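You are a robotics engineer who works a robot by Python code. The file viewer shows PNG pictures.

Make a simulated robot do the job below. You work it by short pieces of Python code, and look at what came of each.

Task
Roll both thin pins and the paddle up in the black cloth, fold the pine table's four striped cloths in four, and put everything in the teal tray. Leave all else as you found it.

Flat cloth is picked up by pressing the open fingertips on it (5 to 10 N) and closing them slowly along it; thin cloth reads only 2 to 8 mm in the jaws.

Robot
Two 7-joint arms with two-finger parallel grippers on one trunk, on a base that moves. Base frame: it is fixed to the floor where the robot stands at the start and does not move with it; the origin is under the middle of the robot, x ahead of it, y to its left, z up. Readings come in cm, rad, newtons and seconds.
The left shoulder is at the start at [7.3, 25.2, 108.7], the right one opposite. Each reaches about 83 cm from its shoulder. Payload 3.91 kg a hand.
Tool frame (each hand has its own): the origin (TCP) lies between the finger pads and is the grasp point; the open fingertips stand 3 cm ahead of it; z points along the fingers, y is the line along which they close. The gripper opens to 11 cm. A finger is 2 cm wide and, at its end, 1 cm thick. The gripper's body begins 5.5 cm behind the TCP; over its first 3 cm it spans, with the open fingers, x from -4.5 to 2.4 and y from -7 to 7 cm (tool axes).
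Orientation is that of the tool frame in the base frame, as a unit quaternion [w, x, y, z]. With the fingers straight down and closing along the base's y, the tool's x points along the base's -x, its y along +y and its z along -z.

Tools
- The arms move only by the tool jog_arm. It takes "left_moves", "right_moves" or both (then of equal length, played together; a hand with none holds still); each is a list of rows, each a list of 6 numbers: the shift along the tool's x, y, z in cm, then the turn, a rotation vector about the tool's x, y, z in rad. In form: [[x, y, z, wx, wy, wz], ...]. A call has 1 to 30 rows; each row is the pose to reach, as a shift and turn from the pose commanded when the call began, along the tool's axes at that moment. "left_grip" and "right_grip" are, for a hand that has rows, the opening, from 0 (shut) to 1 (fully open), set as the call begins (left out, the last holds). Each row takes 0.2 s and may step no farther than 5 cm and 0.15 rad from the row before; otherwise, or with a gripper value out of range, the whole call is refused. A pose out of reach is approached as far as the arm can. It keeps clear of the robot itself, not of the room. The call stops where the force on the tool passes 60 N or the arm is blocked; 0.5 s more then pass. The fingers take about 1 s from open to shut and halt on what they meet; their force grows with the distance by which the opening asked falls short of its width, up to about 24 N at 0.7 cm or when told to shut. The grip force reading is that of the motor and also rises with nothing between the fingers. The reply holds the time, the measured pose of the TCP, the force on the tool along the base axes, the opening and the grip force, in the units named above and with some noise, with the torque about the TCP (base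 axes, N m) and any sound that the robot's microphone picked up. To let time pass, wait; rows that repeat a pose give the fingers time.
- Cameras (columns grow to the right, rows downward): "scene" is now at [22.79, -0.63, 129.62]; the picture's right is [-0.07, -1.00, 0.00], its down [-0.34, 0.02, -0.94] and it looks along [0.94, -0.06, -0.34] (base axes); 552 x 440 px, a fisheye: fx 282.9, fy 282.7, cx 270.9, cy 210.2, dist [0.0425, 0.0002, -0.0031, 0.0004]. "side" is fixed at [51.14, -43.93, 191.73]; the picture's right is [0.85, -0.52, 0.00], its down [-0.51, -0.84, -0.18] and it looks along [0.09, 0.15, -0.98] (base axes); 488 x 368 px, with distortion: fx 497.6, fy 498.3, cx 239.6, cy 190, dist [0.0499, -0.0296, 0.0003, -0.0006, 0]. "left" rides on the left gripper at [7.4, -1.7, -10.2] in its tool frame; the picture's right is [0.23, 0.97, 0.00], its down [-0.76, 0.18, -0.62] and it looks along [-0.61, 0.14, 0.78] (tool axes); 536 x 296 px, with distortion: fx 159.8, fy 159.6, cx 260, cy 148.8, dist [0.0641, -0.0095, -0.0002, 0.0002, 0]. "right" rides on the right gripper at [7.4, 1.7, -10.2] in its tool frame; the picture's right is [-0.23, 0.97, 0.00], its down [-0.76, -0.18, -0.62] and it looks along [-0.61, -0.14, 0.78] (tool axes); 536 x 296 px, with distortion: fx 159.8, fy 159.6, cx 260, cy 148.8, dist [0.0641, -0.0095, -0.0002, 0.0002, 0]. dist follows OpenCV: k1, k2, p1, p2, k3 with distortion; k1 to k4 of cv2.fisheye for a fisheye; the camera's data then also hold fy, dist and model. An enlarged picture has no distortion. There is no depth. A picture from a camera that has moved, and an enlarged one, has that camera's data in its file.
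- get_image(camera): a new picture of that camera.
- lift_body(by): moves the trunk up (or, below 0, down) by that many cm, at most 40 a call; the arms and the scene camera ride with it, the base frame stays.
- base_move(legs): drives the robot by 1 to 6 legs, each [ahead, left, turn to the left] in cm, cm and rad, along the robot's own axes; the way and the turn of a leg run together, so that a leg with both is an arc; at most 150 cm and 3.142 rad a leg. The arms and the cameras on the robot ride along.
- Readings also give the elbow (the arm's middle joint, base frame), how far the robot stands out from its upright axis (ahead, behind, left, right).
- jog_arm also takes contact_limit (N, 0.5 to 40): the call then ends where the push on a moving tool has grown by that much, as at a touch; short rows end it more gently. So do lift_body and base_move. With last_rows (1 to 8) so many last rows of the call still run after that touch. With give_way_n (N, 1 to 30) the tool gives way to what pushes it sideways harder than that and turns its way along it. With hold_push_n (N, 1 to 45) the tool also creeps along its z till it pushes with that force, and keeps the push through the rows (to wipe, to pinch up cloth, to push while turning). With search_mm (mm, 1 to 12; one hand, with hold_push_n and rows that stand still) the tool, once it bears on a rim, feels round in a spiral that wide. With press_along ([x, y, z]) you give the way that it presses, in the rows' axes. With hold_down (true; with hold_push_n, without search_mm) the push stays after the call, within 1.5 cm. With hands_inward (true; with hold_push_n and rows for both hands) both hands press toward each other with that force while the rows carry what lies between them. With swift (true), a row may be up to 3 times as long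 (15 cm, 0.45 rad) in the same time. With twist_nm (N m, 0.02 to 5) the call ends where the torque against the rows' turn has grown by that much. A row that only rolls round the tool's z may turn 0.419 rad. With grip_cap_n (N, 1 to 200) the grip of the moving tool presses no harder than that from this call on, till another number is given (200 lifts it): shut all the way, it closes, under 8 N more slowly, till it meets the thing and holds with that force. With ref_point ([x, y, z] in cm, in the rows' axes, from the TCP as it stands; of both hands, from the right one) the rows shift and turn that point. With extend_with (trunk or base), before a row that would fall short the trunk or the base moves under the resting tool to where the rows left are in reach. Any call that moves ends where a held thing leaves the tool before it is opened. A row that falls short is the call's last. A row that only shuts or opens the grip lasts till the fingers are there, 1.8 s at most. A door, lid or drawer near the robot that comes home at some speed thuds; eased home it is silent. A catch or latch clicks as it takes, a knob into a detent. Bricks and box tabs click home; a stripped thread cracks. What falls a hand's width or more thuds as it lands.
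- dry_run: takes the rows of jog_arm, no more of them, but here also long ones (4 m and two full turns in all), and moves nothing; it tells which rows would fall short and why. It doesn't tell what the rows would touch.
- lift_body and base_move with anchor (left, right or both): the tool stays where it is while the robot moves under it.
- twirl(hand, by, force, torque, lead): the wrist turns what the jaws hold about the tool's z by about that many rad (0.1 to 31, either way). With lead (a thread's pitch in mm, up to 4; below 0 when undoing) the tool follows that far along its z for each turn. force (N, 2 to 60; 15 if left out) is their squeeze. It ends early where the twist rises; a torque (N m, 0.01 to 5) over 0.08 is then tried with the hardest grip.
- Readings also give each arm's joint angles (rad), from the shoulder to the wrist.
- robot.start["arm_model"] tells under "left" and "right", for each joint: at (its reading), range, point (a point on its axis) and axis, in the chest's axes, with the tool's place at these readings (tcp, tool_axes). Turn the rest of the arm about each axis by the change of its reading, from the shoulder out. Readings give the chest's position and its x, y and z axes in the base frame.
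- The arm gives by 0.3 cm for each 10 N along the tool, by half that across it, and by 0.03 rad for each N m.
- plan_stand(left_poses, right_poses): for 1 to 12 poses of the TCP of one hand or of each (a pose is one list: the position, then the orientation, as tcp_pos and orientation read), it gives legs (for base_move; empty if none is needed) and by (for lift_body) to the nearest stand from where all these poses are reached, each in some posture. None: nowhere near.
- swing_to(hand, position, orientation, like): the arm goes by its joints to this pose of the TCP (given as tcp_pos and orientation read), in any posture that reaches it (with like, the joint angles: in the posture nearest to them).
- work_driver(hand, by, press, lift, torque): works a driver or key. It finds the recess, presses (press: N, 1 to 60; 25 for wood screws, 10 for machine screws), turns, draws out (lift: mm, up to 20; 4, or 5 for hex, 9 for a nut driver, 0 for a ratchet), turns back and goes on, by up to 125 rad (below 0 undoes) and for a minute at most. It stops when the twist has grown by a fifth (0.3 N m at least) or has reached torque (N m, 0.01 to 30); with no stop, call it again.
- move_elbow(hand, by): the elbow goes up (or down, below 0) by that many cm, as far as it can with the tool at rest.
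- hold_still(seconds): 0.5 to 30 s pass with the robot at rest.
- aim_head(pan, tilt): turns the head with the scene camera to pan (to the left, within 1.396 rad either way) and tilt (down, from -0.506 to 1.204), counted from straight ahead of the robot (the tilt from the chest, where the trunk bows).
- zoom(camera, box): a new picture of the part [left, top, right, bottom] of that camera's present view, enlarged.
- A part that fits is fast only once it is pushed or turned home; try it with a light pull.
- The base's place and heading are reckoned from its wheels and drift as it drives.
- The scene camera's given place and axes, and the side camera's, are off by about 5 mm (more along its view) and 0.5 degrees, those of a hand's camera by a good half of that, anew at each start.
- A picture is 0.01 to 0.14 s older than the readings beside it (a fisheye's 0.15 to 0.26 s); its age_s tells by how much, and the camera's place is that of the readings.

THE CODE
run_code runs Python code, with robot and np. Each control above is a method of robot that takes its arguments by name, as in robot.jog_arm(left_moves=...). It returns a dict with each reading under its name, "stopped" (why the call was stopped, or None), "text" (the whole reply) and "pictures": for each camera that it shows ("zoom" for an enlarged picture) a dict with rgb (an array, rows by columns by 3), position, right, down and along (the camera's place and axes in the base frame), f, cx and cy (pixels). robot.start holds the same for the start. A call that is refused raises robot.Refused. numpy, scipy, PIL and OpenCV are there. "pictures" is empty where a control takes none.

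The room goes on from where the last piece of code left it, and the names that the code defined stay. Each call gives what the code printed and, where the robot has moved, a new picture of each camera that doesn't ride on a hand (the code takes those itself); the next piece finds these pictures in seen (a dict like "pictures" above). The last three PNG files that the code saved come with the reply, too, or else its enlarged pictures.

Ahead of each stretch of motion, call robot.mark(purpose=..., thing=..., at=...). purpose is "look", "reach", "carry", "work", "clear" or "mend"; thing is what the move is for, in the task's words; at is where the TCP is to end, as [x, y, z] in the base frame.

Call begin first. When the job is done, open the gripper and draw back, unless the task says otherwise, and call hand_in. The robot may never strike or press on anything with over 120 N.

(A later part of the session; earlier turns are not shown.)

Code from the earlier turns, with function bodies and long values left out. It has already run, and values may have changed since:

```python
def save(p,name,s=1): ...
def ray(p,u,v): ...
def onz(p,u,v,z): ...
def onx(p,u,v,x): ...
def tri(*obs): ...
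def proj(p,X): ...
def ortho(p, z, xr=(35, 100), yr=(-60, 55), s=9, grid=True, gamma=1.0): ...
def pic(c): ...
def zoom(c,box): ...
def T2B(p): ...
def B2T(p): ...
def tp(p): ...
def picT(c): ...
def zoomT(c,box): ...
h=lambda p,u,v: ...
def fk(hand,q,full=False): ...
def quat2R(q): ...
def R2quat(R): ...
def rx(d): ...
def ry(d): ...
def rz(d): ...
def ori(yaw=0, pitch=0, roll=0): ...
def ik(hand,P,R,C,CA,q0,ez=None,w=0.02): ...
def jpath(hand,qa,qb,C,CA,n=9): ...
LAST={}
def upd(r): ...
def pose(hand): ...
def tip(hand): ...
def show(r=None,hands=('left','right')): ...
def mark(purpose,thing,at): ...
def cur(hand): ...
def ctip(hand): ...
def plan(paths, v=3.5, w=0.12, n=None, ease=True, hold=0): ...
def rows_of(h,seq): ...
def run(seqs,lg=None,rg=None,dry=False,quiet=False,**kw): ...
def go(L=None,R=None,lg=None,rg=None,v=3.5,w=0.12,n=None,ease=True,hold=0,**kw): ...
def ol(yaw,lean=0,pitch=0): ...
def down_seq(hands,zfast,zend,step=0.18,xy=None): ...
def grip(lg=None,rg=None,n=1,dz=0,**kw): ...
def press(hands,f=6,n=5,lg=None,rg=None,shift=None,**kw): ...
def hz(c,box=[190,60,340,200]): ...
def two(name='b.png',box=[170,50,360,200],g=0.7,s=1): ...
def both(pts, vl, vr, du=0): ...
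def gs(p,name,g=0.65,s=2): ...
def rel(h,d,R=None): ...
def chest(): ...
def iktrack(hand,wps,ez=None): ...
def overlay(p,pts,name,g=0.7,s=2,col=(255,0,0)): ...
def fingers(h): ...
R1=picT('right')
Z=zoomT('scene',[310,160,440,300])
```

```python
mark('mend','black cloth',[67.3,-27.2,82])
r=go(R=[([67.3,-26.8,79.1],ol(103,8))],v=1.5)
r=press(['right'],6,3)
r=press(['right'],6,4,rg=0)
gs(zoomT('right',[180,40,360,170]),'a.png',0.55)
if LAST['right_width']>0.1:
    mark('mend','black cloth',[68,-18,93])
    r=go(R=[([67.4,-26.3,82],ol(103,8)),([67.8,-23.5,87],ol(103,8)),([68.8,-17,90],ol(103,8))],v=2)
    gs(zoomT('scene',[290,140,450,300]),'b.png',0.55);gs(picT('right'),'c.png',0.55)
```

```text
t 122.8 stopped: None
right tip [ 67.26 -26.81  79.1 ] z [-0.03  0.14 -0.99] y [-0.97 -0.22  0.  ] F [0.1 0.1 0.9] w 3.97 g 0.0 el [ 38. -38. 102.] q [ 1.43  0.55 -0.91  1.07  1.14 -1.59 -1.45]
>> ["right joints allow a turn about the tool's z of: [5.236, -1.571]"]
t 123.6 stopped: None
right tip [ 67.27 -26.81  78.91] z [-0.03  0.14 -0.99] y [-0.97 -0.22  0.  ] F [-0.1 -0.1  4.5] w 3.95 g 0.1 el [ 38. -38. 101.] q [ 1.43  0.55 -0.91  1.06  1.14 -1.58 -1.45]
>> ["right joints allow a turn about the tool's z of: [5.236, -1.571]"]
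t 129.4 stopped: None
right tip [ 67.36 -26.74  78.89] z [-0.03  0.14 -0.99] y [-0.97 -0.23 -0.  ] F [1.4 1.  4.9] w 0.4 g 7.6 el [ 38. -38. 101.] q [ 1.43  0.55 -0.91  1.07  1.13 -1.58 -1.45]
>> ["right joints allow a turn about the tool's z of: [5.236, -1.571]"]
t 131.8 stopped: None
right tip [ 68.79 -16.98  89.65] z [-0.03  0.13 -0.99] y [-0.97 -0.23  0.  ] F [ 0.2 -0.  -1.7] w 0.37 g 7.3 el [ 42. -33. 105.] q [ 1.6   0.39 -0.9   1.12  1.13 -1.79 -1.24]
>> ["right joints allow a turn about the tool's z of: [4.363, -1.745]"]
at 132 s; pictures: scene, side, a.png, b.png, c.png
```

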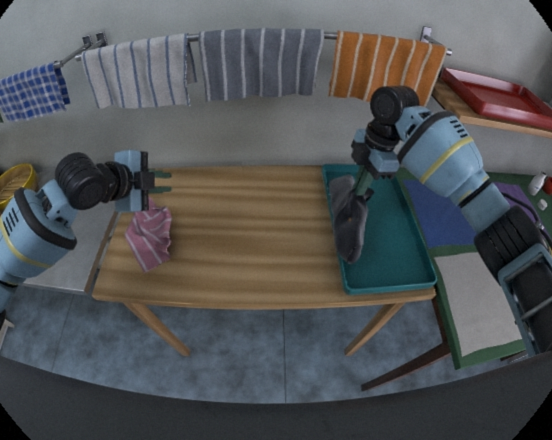

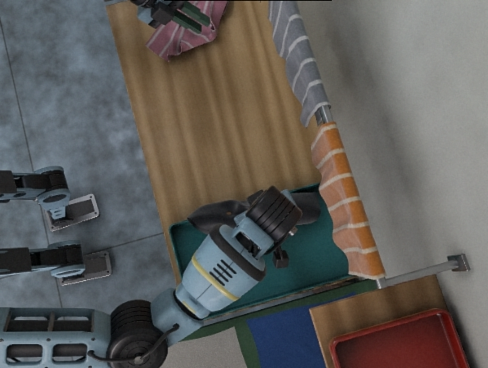

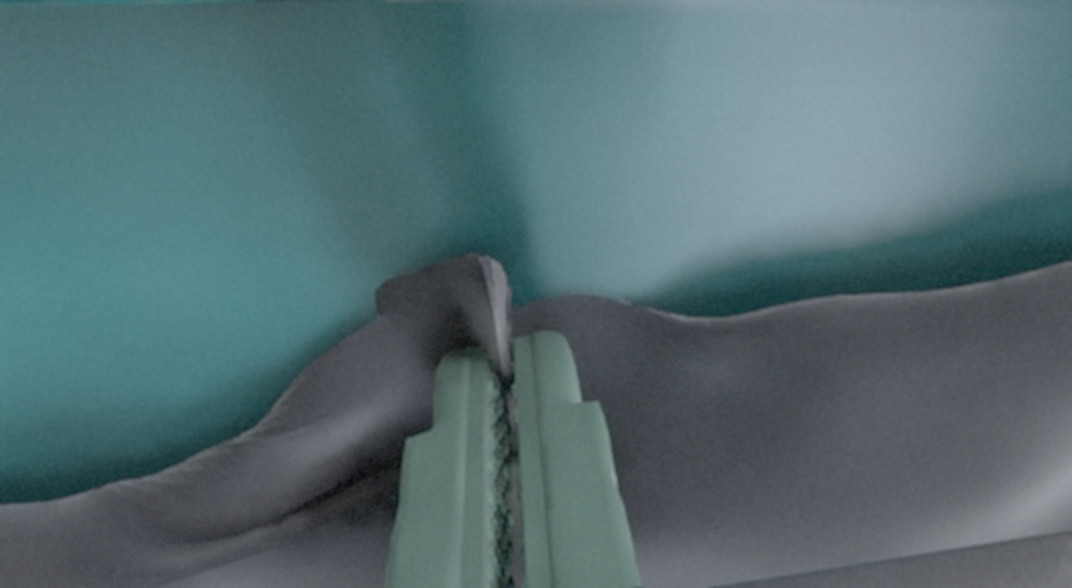

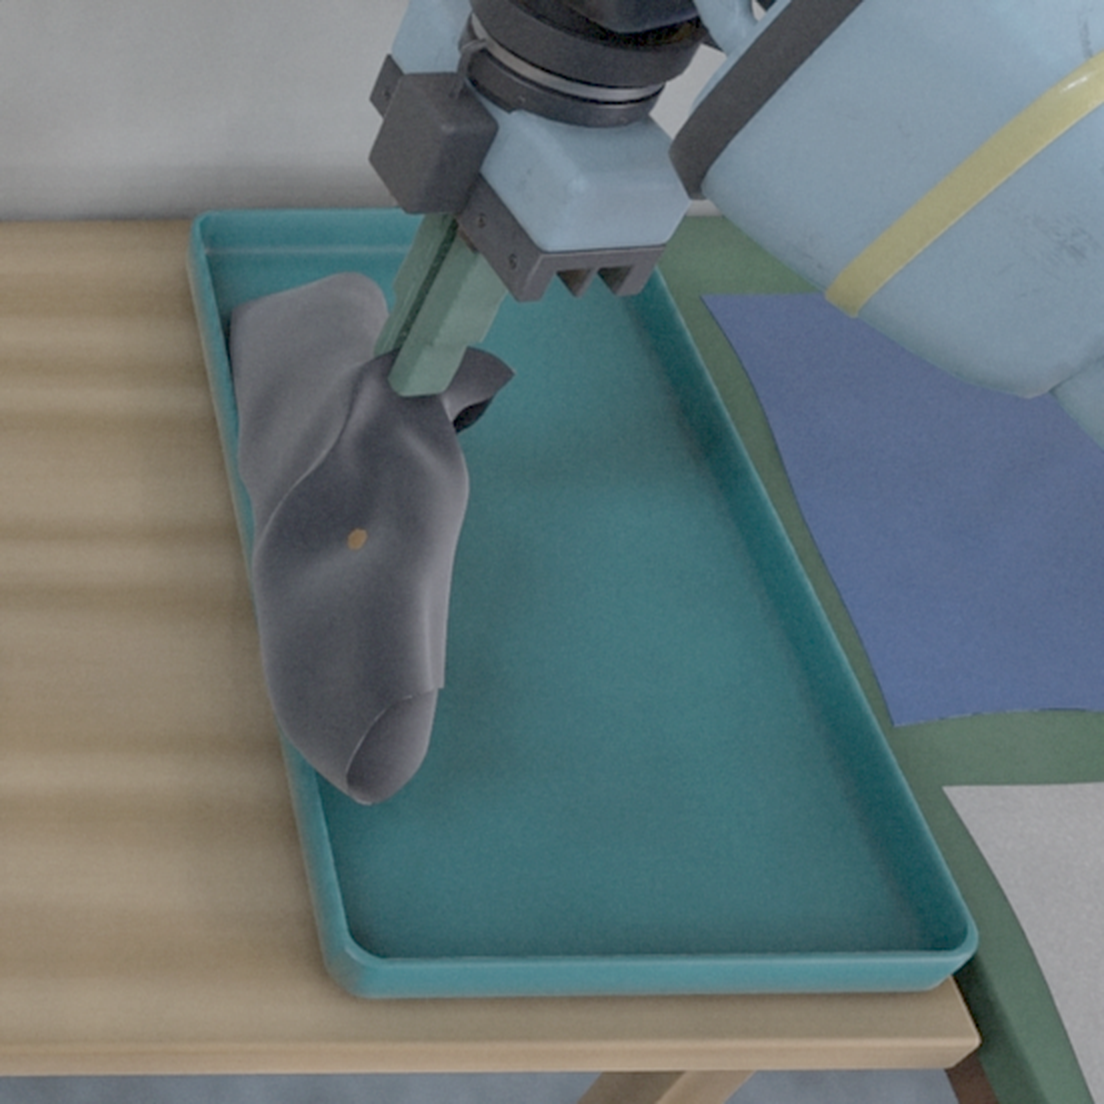

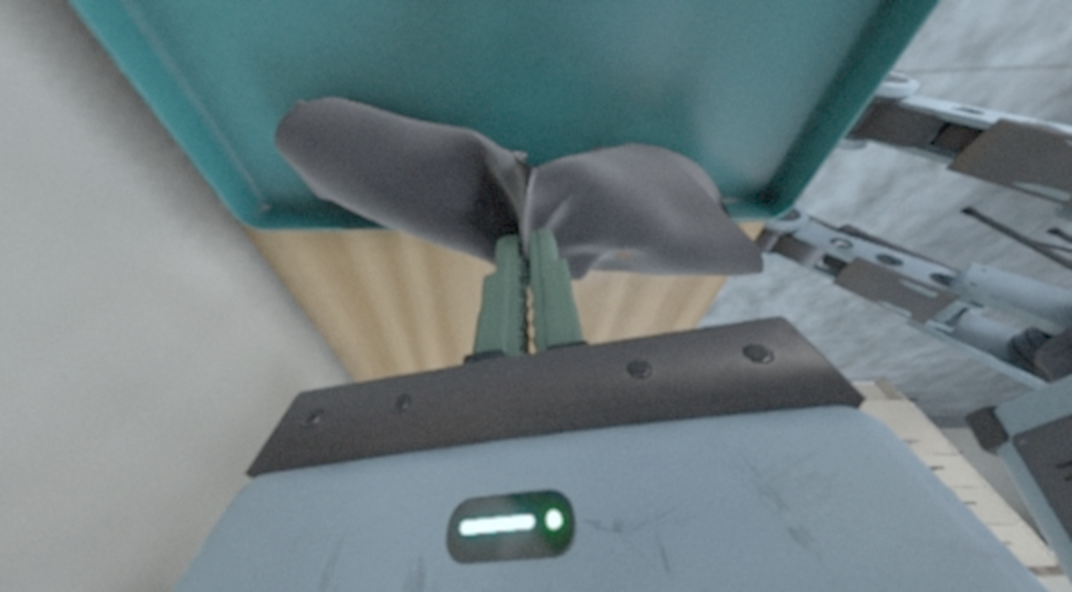

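```python
gs(zoomT('scene',[320,185,400,270]),'a.png',0.5)
gs(zoomT('side',[175,175,335,260]),'b.png',0.5)
gs(zoomT('right',[120,30,400,160]),'c.png',0.5)
```

```text
at 132 s; pictures: a.png, b.png, c.png
```

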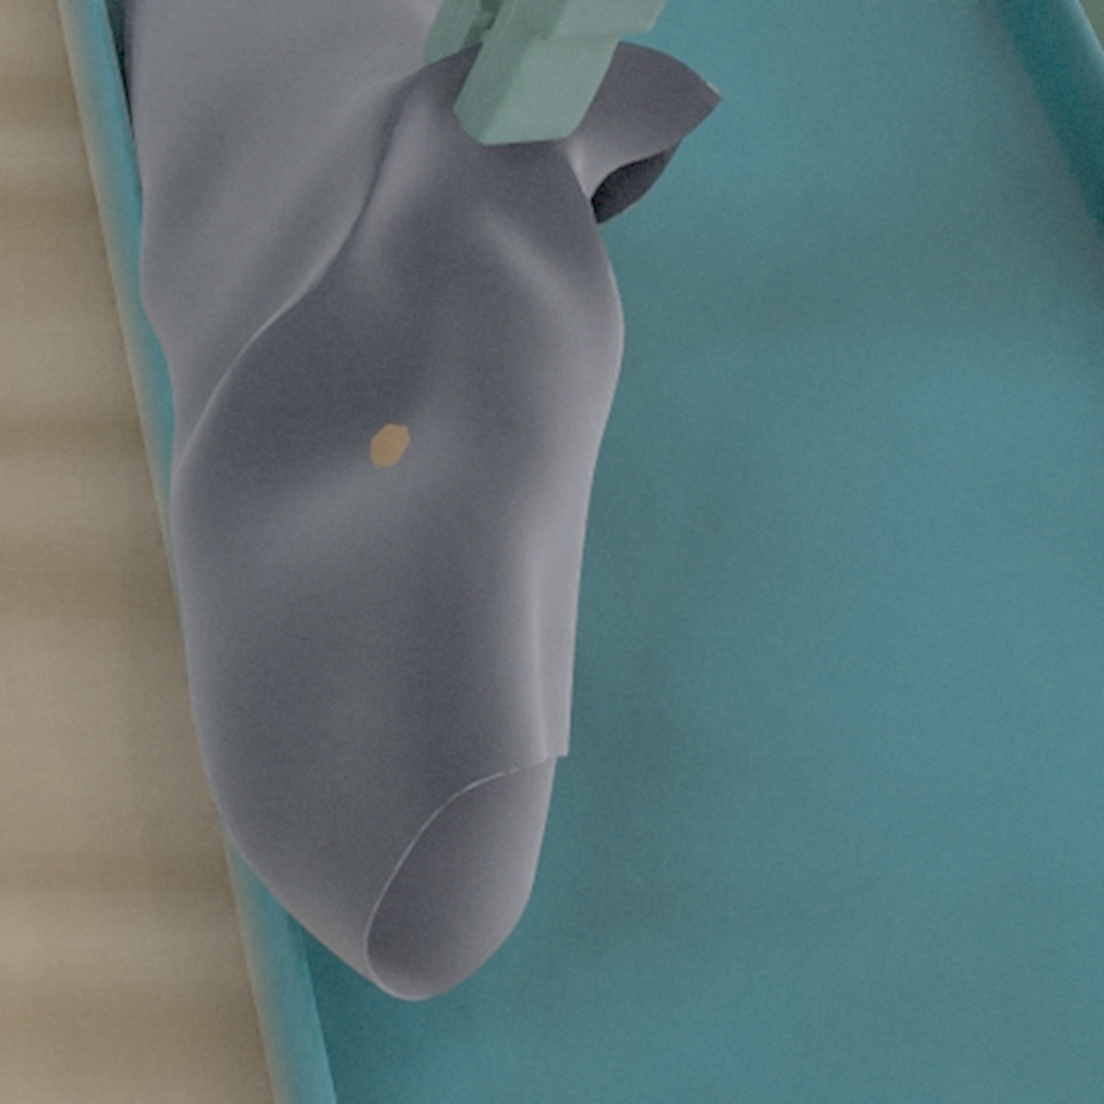

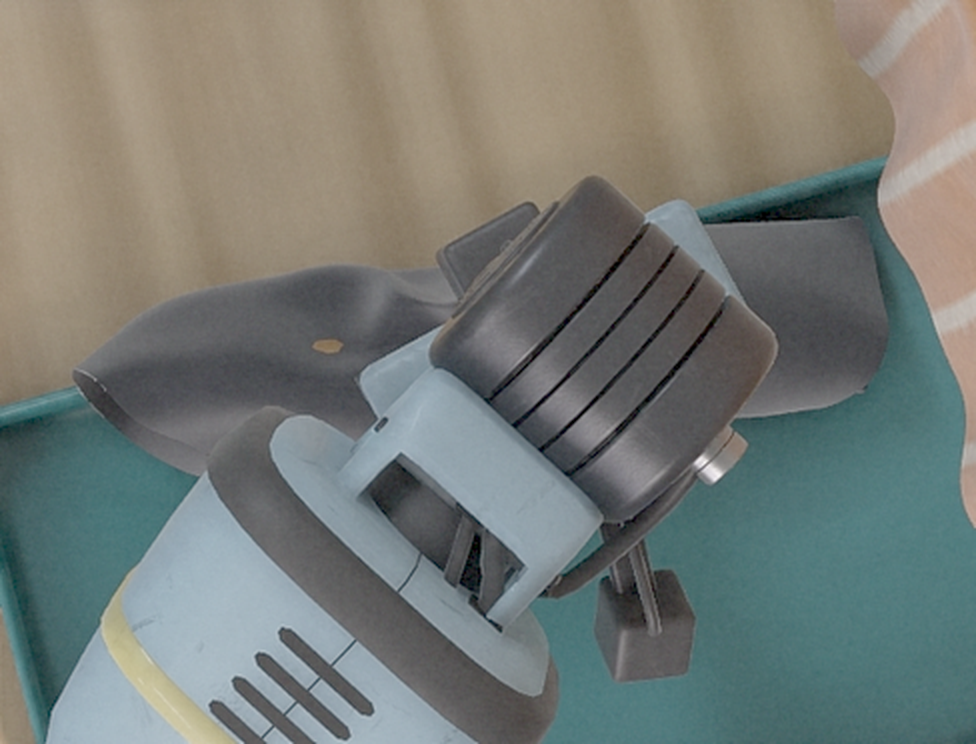

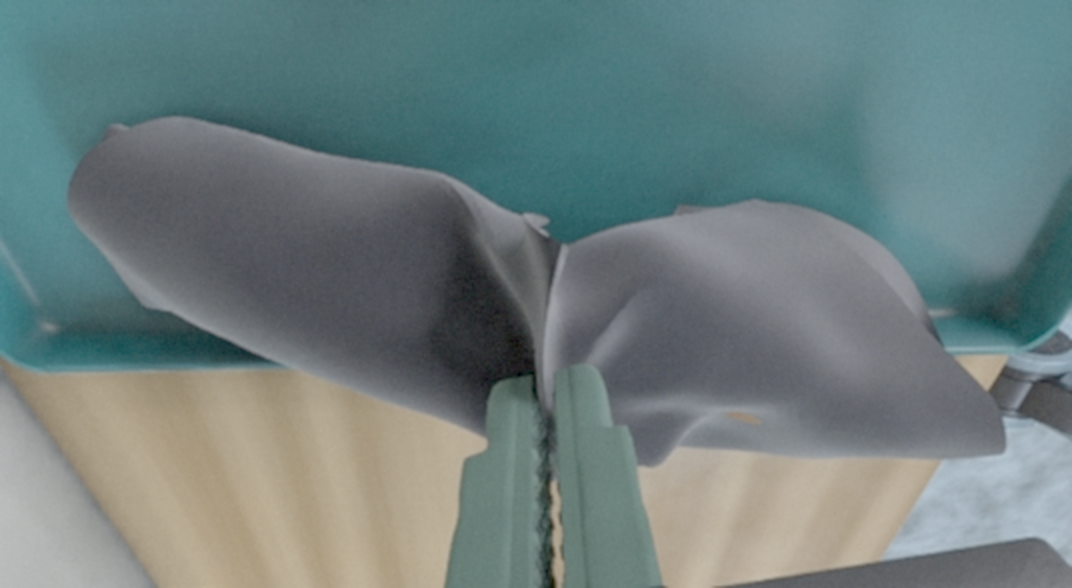

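```python
mark('mend','black cloth',[68,-28,82.5])
r=go(R=[([68.6,-19,86],ol(100,8)),([68.2,-23,82.8],ol(98,8)),([68,-25.5,79.8],ol(96,8))],v=2)
gs(zoomT('right',[180,40,360,170]),'a.png',0.55)
gs(zoomT('scene',[335,185,415,265]),'b.png',0.55)
```

```text
t 134.2 stopped: None
right tip [ 68.02 -25.45  79.66] z [-0.02  0.14 -0.99] y [-0.99 -0.1   0.  ] F [0.7 0.9 3.8] w 0.38 g 7.8 el [ 39. -37. 101.] q [ 1.43  0.52 -0.87  1.06  1.1  -1.6  -1.32]
>> ["right joints allow a turn about the tool's z of: [5.236, -1.745]"]
at 134 s; pictures: scene, side, a.png, b.png
```

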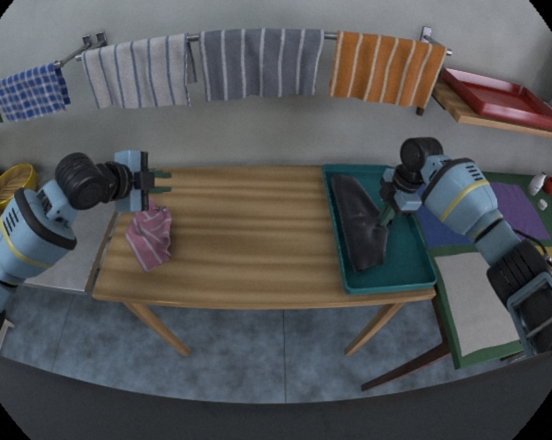

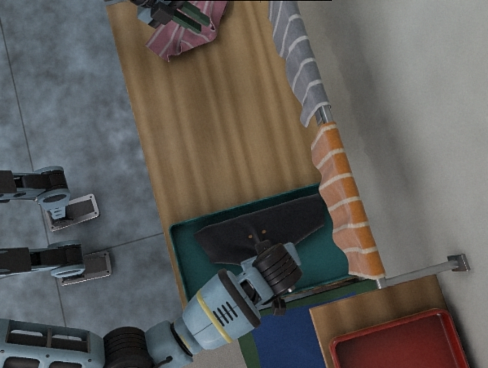

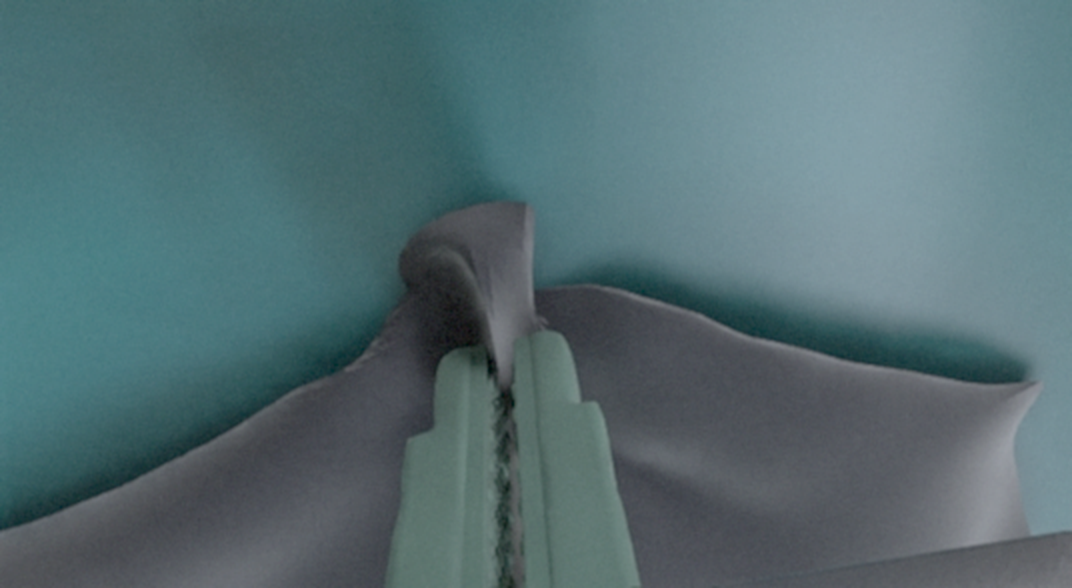

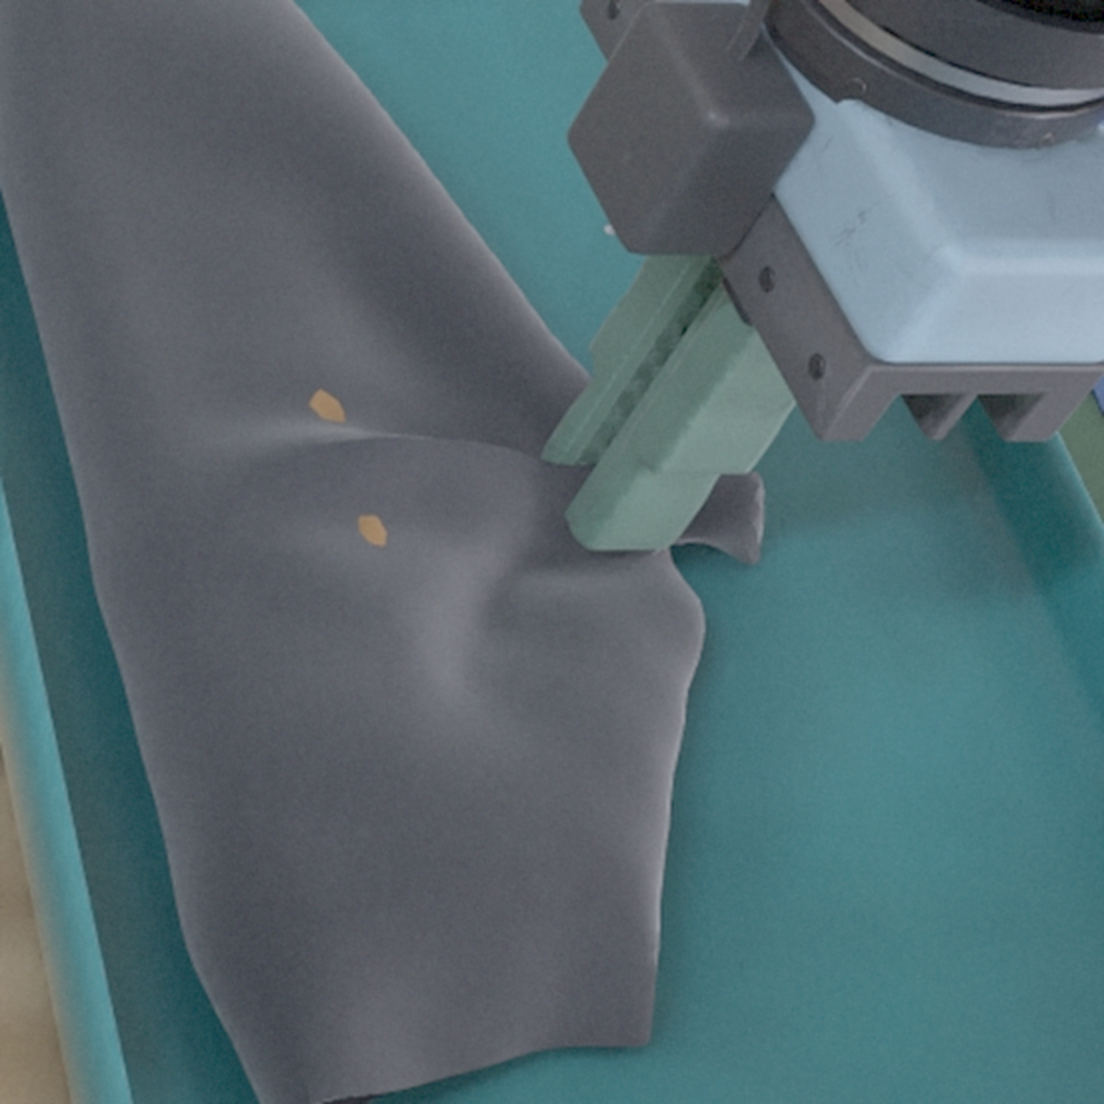

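```python
r=go(R=[([68.1,-25.6,80.1],ol(96,8)),([68.6,-27.9,79.7],ol(96,8)),([68.6,-28.0,79.2],ol(96,8))],rg=3.0,v=0.9,grip_cap_n=200)
gs(zoomT('right',[180,40,360,170]),'a.png',0.55)
gs(zoomT('scene',[335,185,415,265]),'b.png',0.55)
```

```text
t 135.8 stopped: None
right tip [ 68.49 -28.06  78.92] z [-0.02  0.14 -0.99] y [-0.99 -0.1   0.  ] F [0.2 0.2 0.9] w 2.98 g 0.0 el [ 39. -37. 102.] q [ 1.43  0.53 -0.86  0.99  1.1  -1.58 -1.4 ]
>> ["right joints allow a turn about the tool's z of: [5.061, -1.571]"]
at 136 s; pictures: scene, side, a.png, b.png
```

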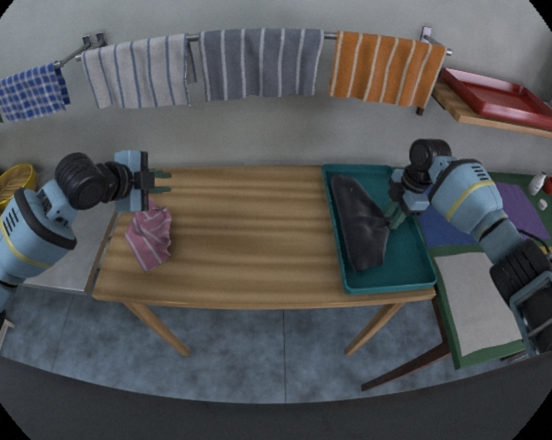

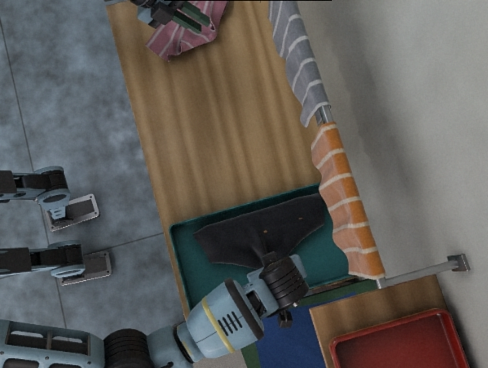

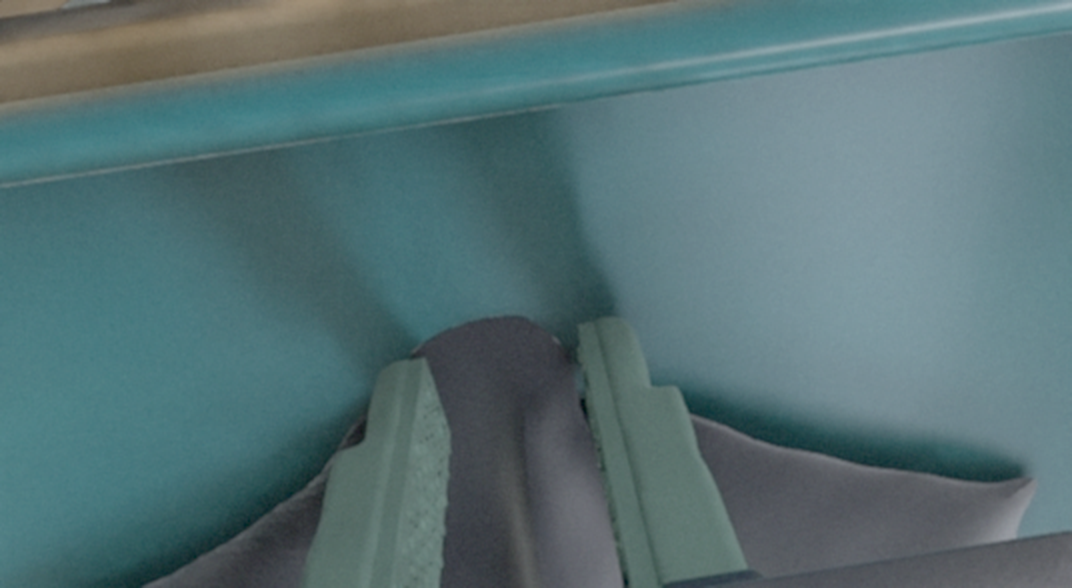

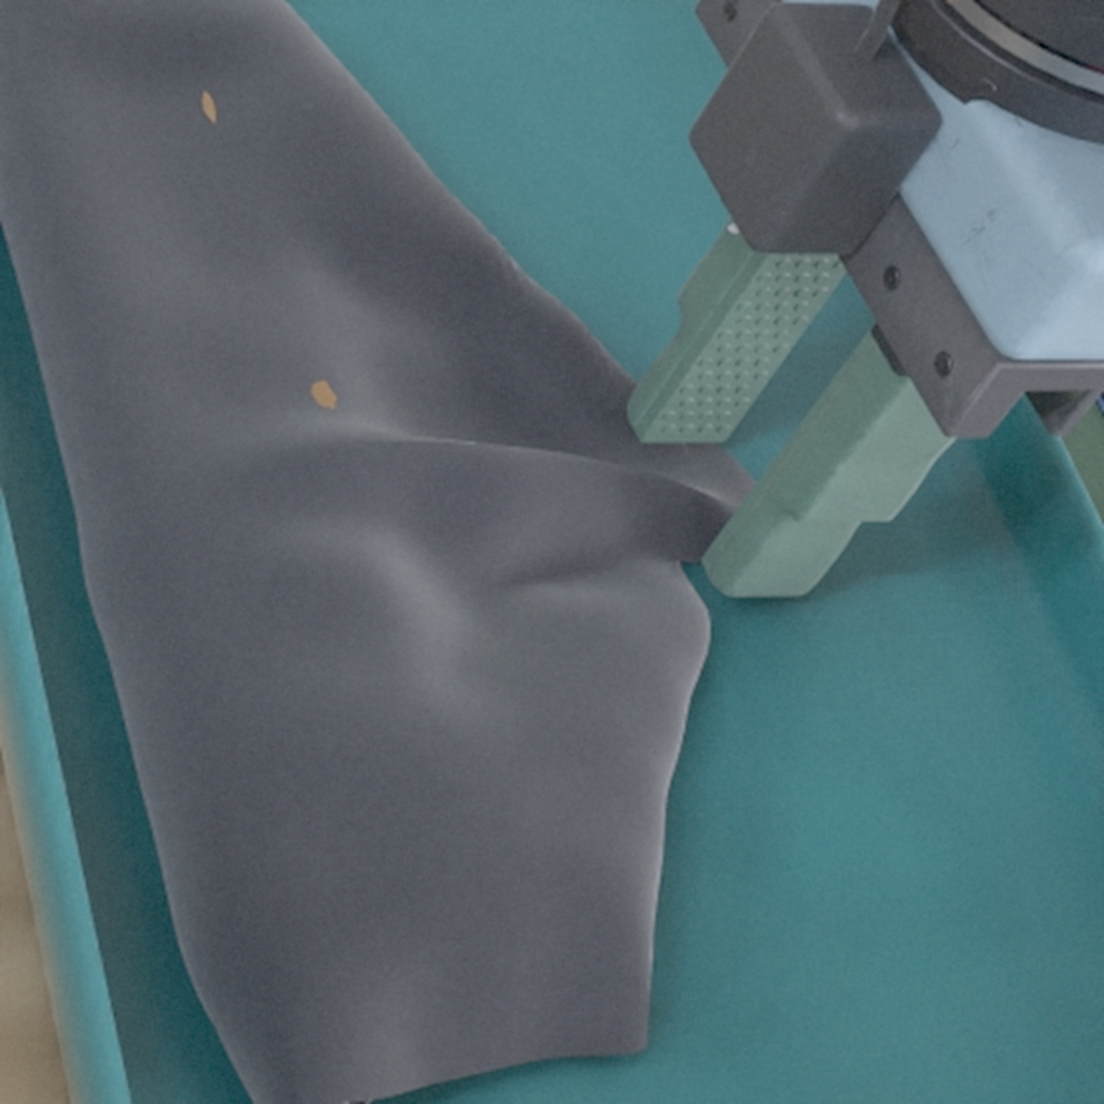

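```python
r=grip(rg=0,dz=-0.05)
if LAST['right_width']>0.1:
    r=go(R=[([68.5,-27.3,82],ol(96,8)),([68.6,-24.5,86.5],ol(96,8)),([68.8,-19,90],ol(96,8))],v=2)
gs(zoomT('scene',[290,140,450,300]),'b.png',0.55);gs(picT('right'),'c.png',0.55)
```

```text
t 141.0 stopped: None
right tip [ 68.56 -28.04  78.9 ] z [-0.02  0.13 -0.99] y [-0.99 -0.1   0.  ] F [0.5 0.2 2. ] w 0.21 g 4.8 el [ 39. -37. 101.] q [ 1.44  0.53 -0.87  0.99  1.09 -1.58 -1.4 ]
>> ["right joints allow a turn about the tool's z of: [5.061, -1.571]"]
t 143.2 stopped: None
right tip [ 68.8  -19.    89.64] z [-0.02  0.13 -0.99] y [-0.99 -0.11  0.  ] F [ 0.5  0.4 -0.8] w 0.19 g 4.1 el [ 42. -34. 105.] q [ 1.58  0.44 -0.89  1.16  1.13 -1.78 -1.14]
>> ["right joints allow a turn about the tool's z of: [4.189, -1.92]"]
at 143 s; pictures: scene, side, b.png, c.png
```

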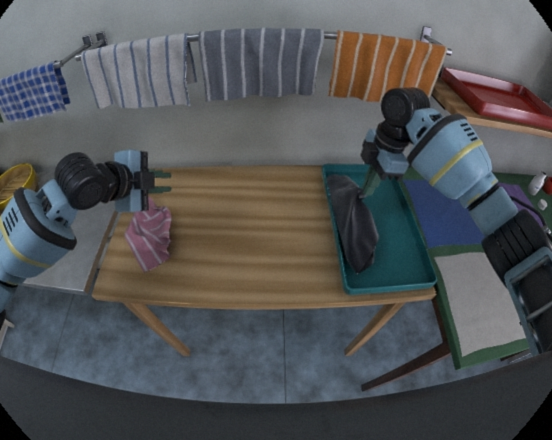

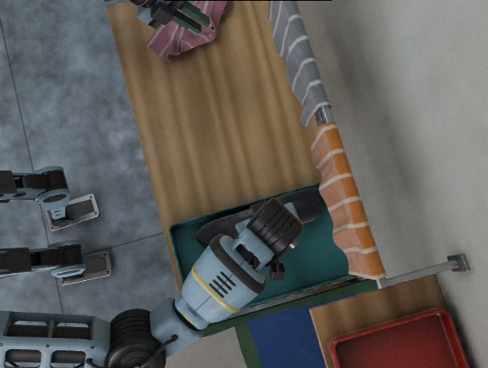

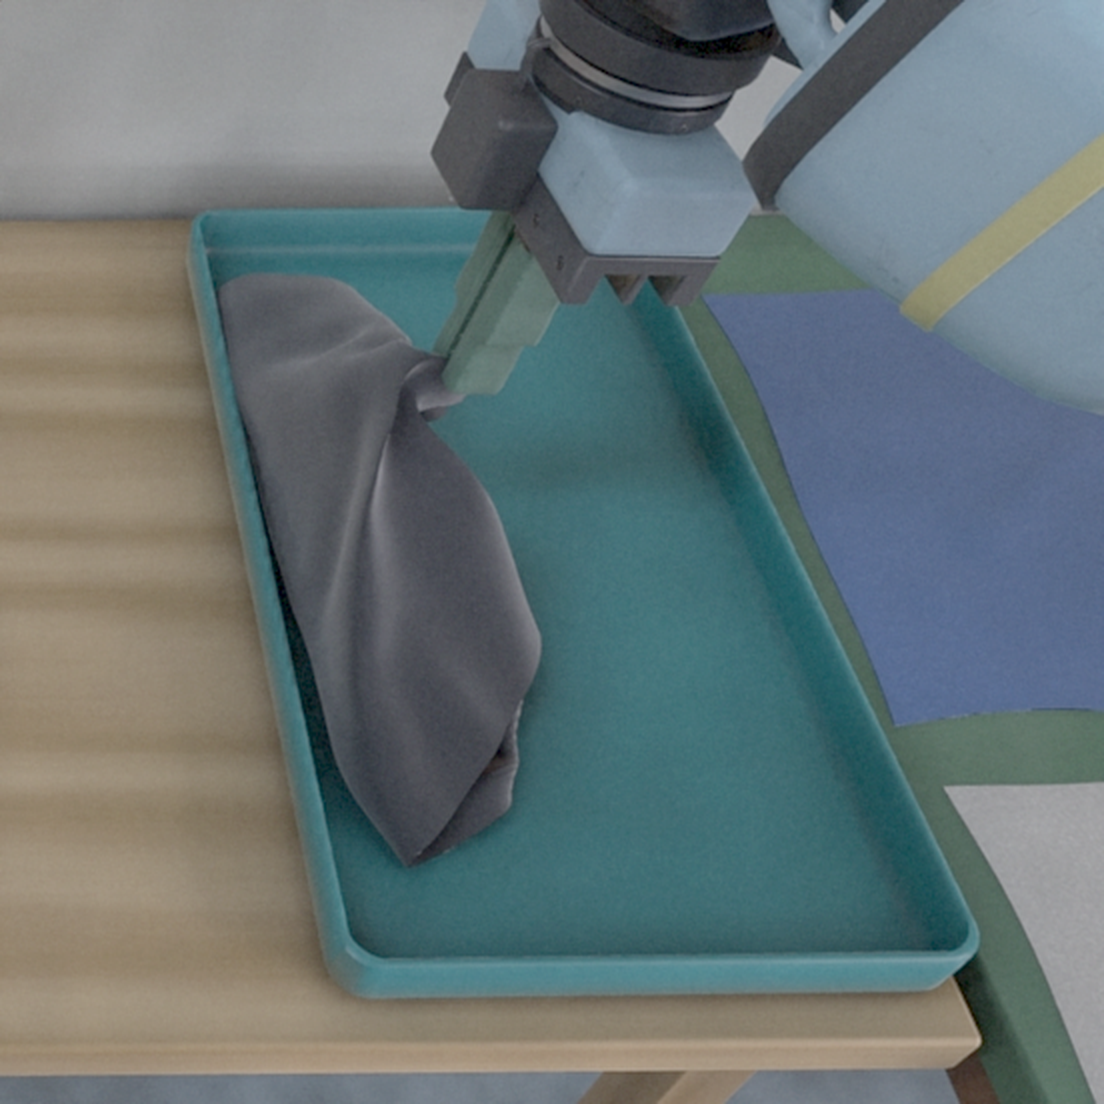

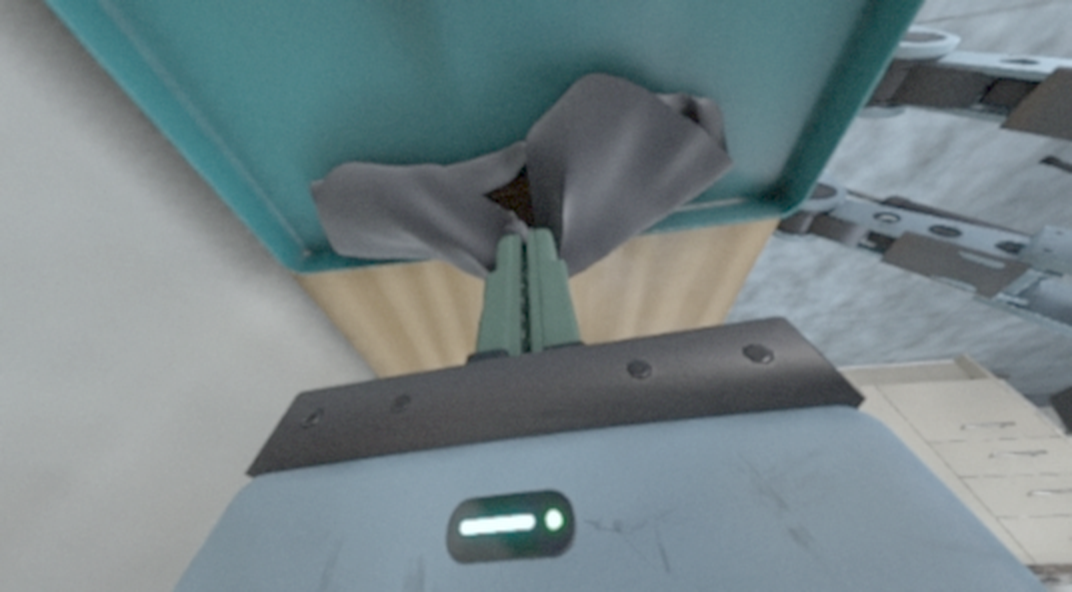

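```python
r=go(R=[([67.5,-19,93],ol(96,8)),([66,-19,96],ol(96,8))],v=1.5,rg=0,grip_cap_n=24)
gs(zoomT('scene',[290,120,450,300]),'b.png',0.55);gs(picT('right'),'c.png',0.55)
```

```text
t 145.0 stopped: None
right tip [ 66.02 -19.09  95.65] z [-0.02  0.14 -0.99] y [-0.99 -0.1   0.  ] F [ 0.4  0.1 -1. ] w 0.19 g 5.0 el [ 41. -37. 108.] q [ 1.69  0.55 -0.98  1.33  1.32 -1.84 -1.  ]
>> ["right joints allow a turn about the tool's z of: [4.014, -1.92]"]
at 146 s; pictures: scene, side, b.png, c.png
```

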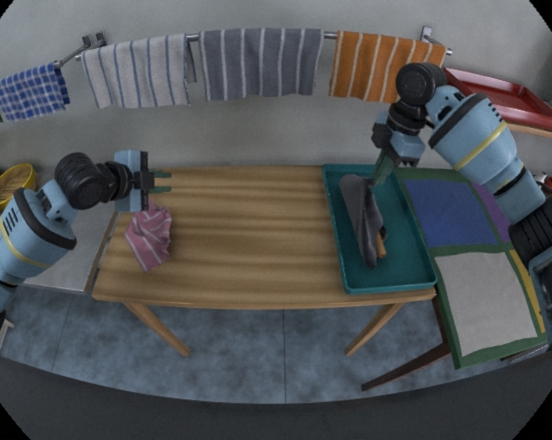

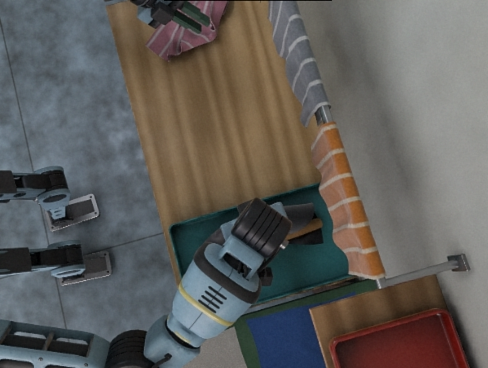

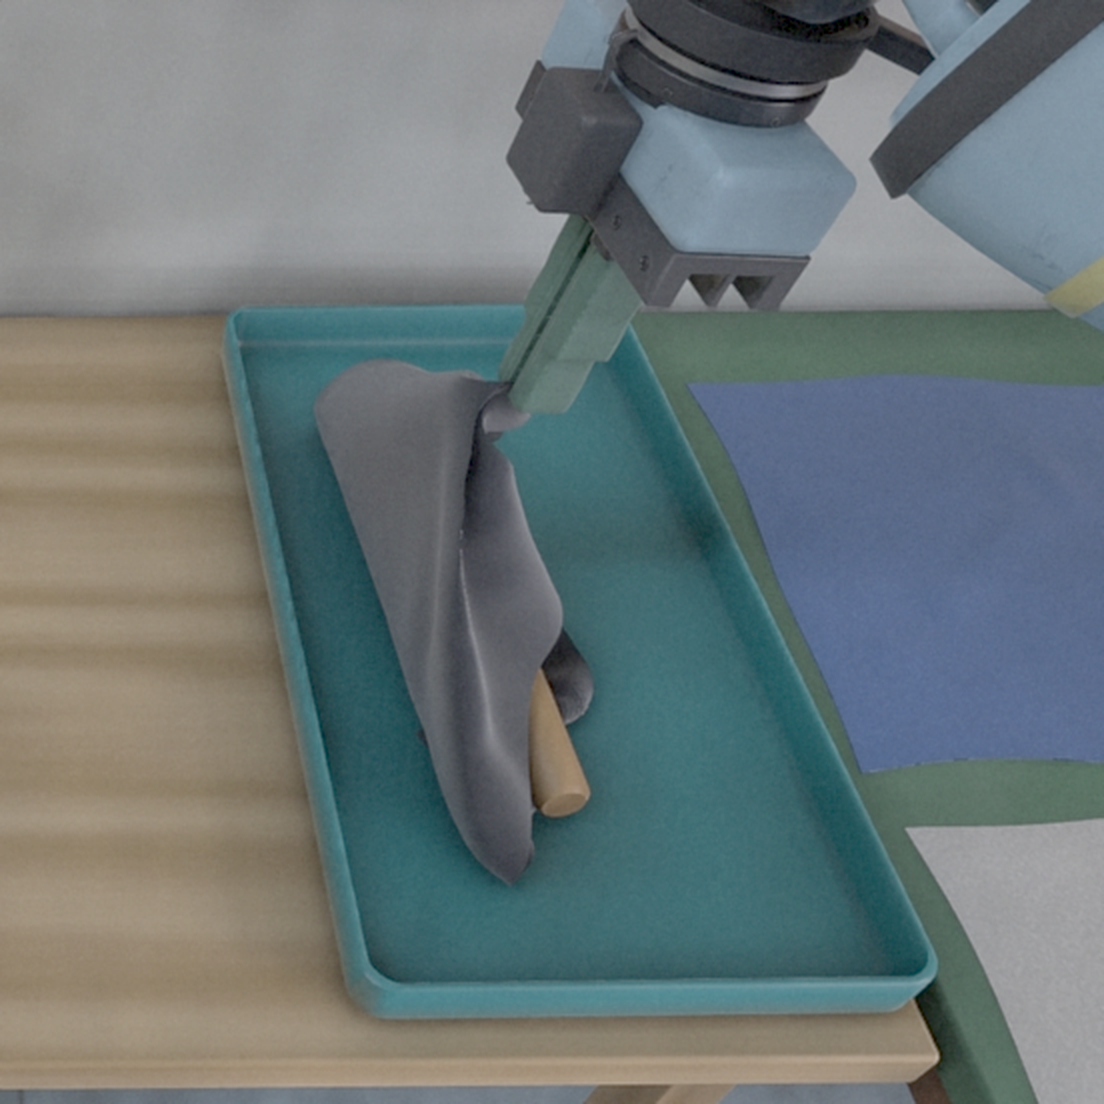

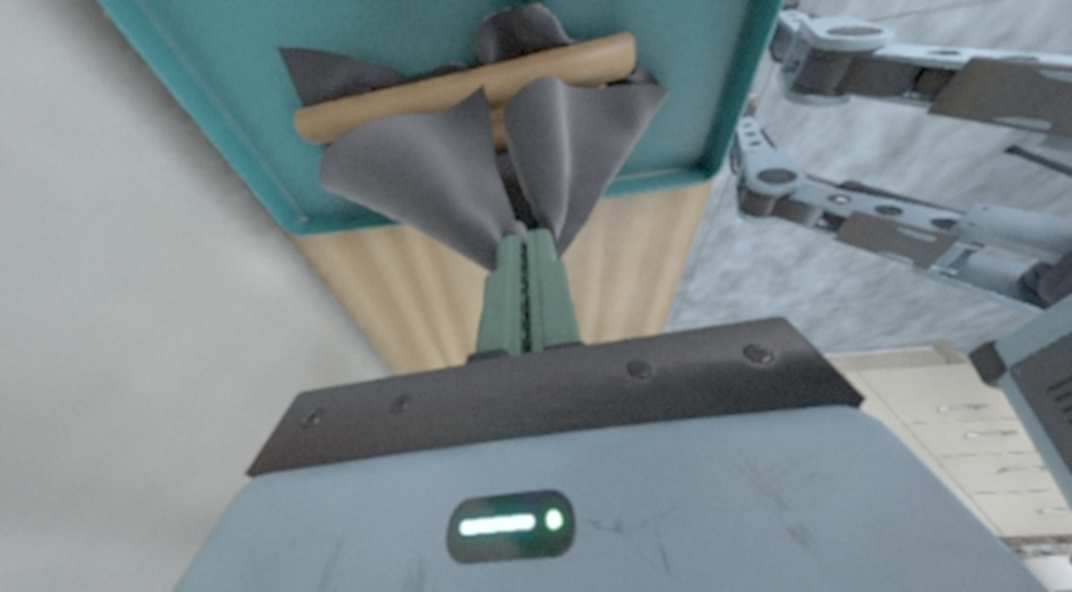

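```python
r=go(R=[([65.3,-17.5,101],ol(94,10,18)),([64.5,-16.5,106.5],ol(92,12,38))],v=1.4)
gs(zoomT('scene',[280,90,450,300]),'b.png',0.55);gs(picT('right'),'c.png',0.55)
```

```text
t 151.7 stopped: None
right tip [ 64.49 -16.48 106.21] z [ 0.59  0.2  -0.78] y [-0.79 -0.04 -0.61] F [ 0.3 -0.1 -0.9] w 0.19 g 4.3 el [ 37. -44. 108.] q [ 1.62  0.76 -0.84  2.    1.03 -1.58 -0.69]
>> ["right joints allow a turn about the tool's z of: [4.014, -2.443]"]
at 153 s; pictures: scene, side, b.png, c.png
```

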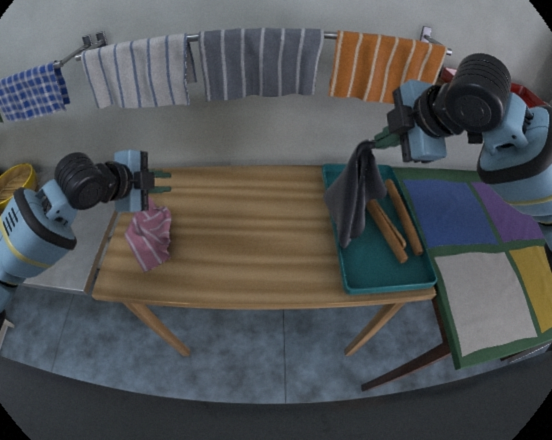

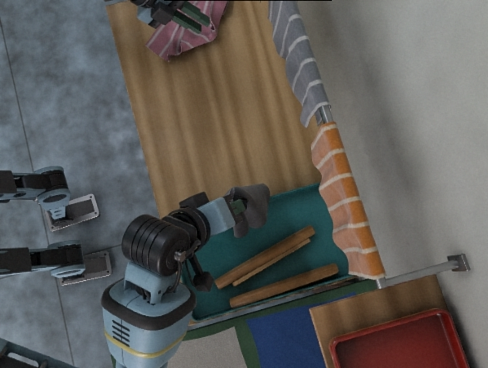

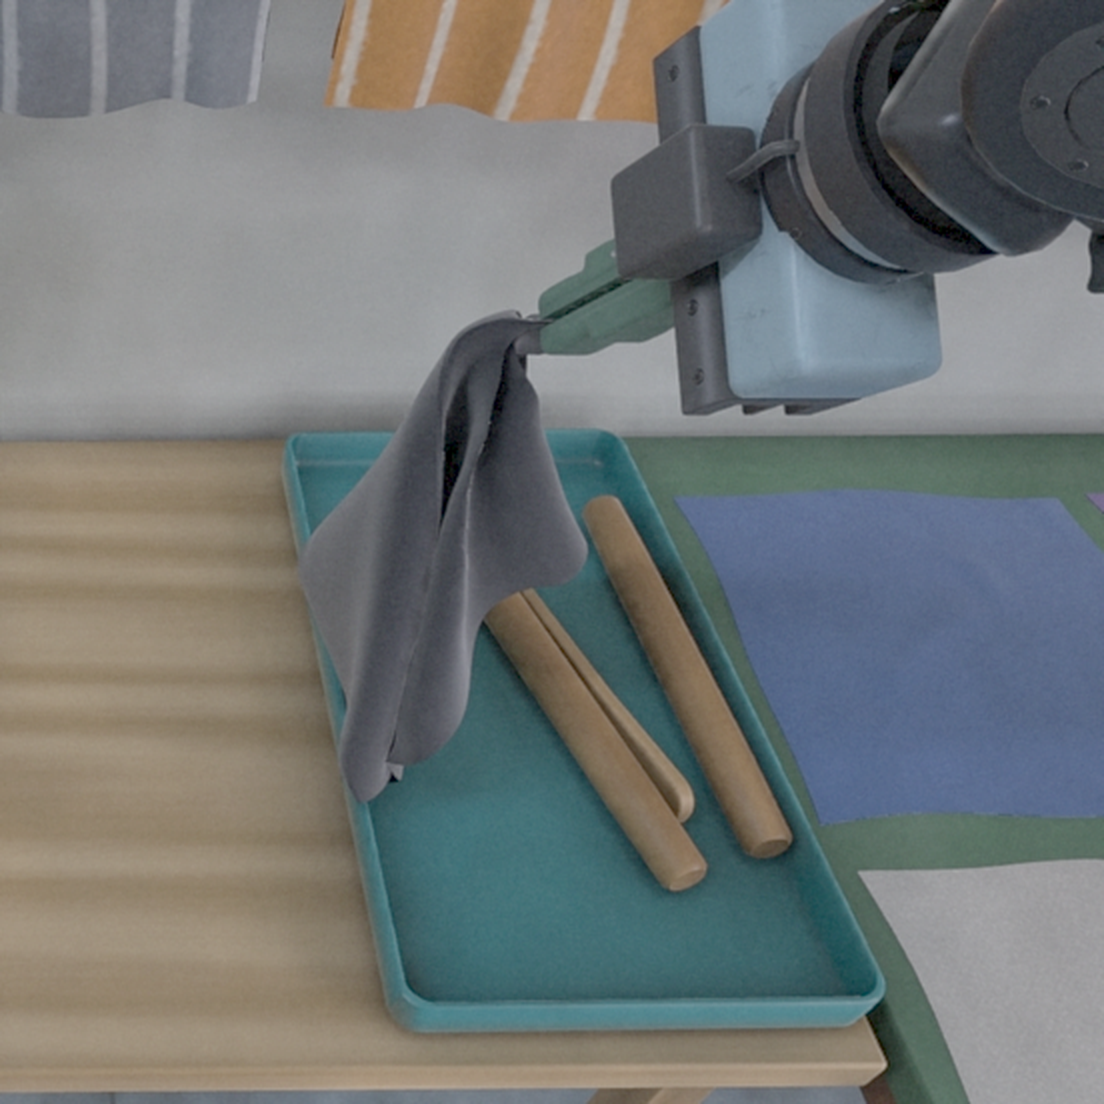

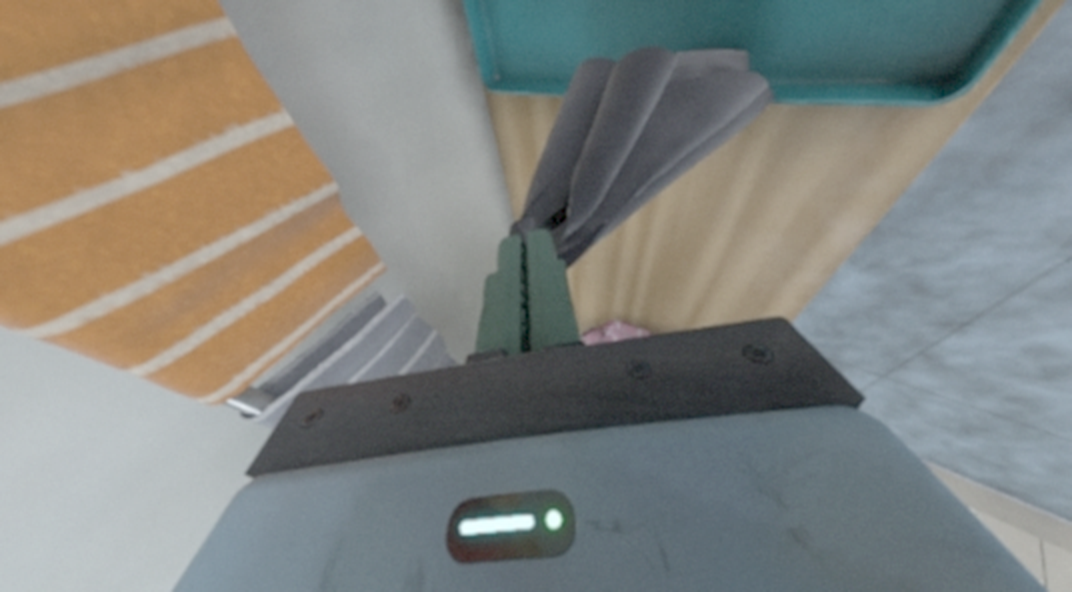

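```python
mark('mend','black cloth',[60,-3,115])
r=go(R=[([63.5,-12,112],ol(90,18,52)),([62,0,114.5],ol(90,25,65))],v=2.2)
r=upd(robot.hold_still(seconds=1.0))
Sx=picT('scene');Lx=picT('left');Dx=picT('side');Rx=picT('right')
gs(zoomT('scene',[200,50,380,280]),'a.png',0.5);gs(Lx,'b.png',0.5);gs(Rx,'c.png',0.5)
```

```text
t 155.3 stopped: None
right tip [ 61.99   0.07 114.05] z [ 0.82  0.42 -0.39] y [-0.43  0.   -0.91] F [ 0.7 -0.  -0.8] w 0.19 g 4.2 el [ 42. -36. 107.] q [ 1.64  0.48 -0.95  2.19  0.55 -1.43 -0.48]
>> ["right joints allow a turn about the tool's z of: [2.793, -3.84]"]
at 157 s; pictures: scene, side, a.png, b.png, c.png
```

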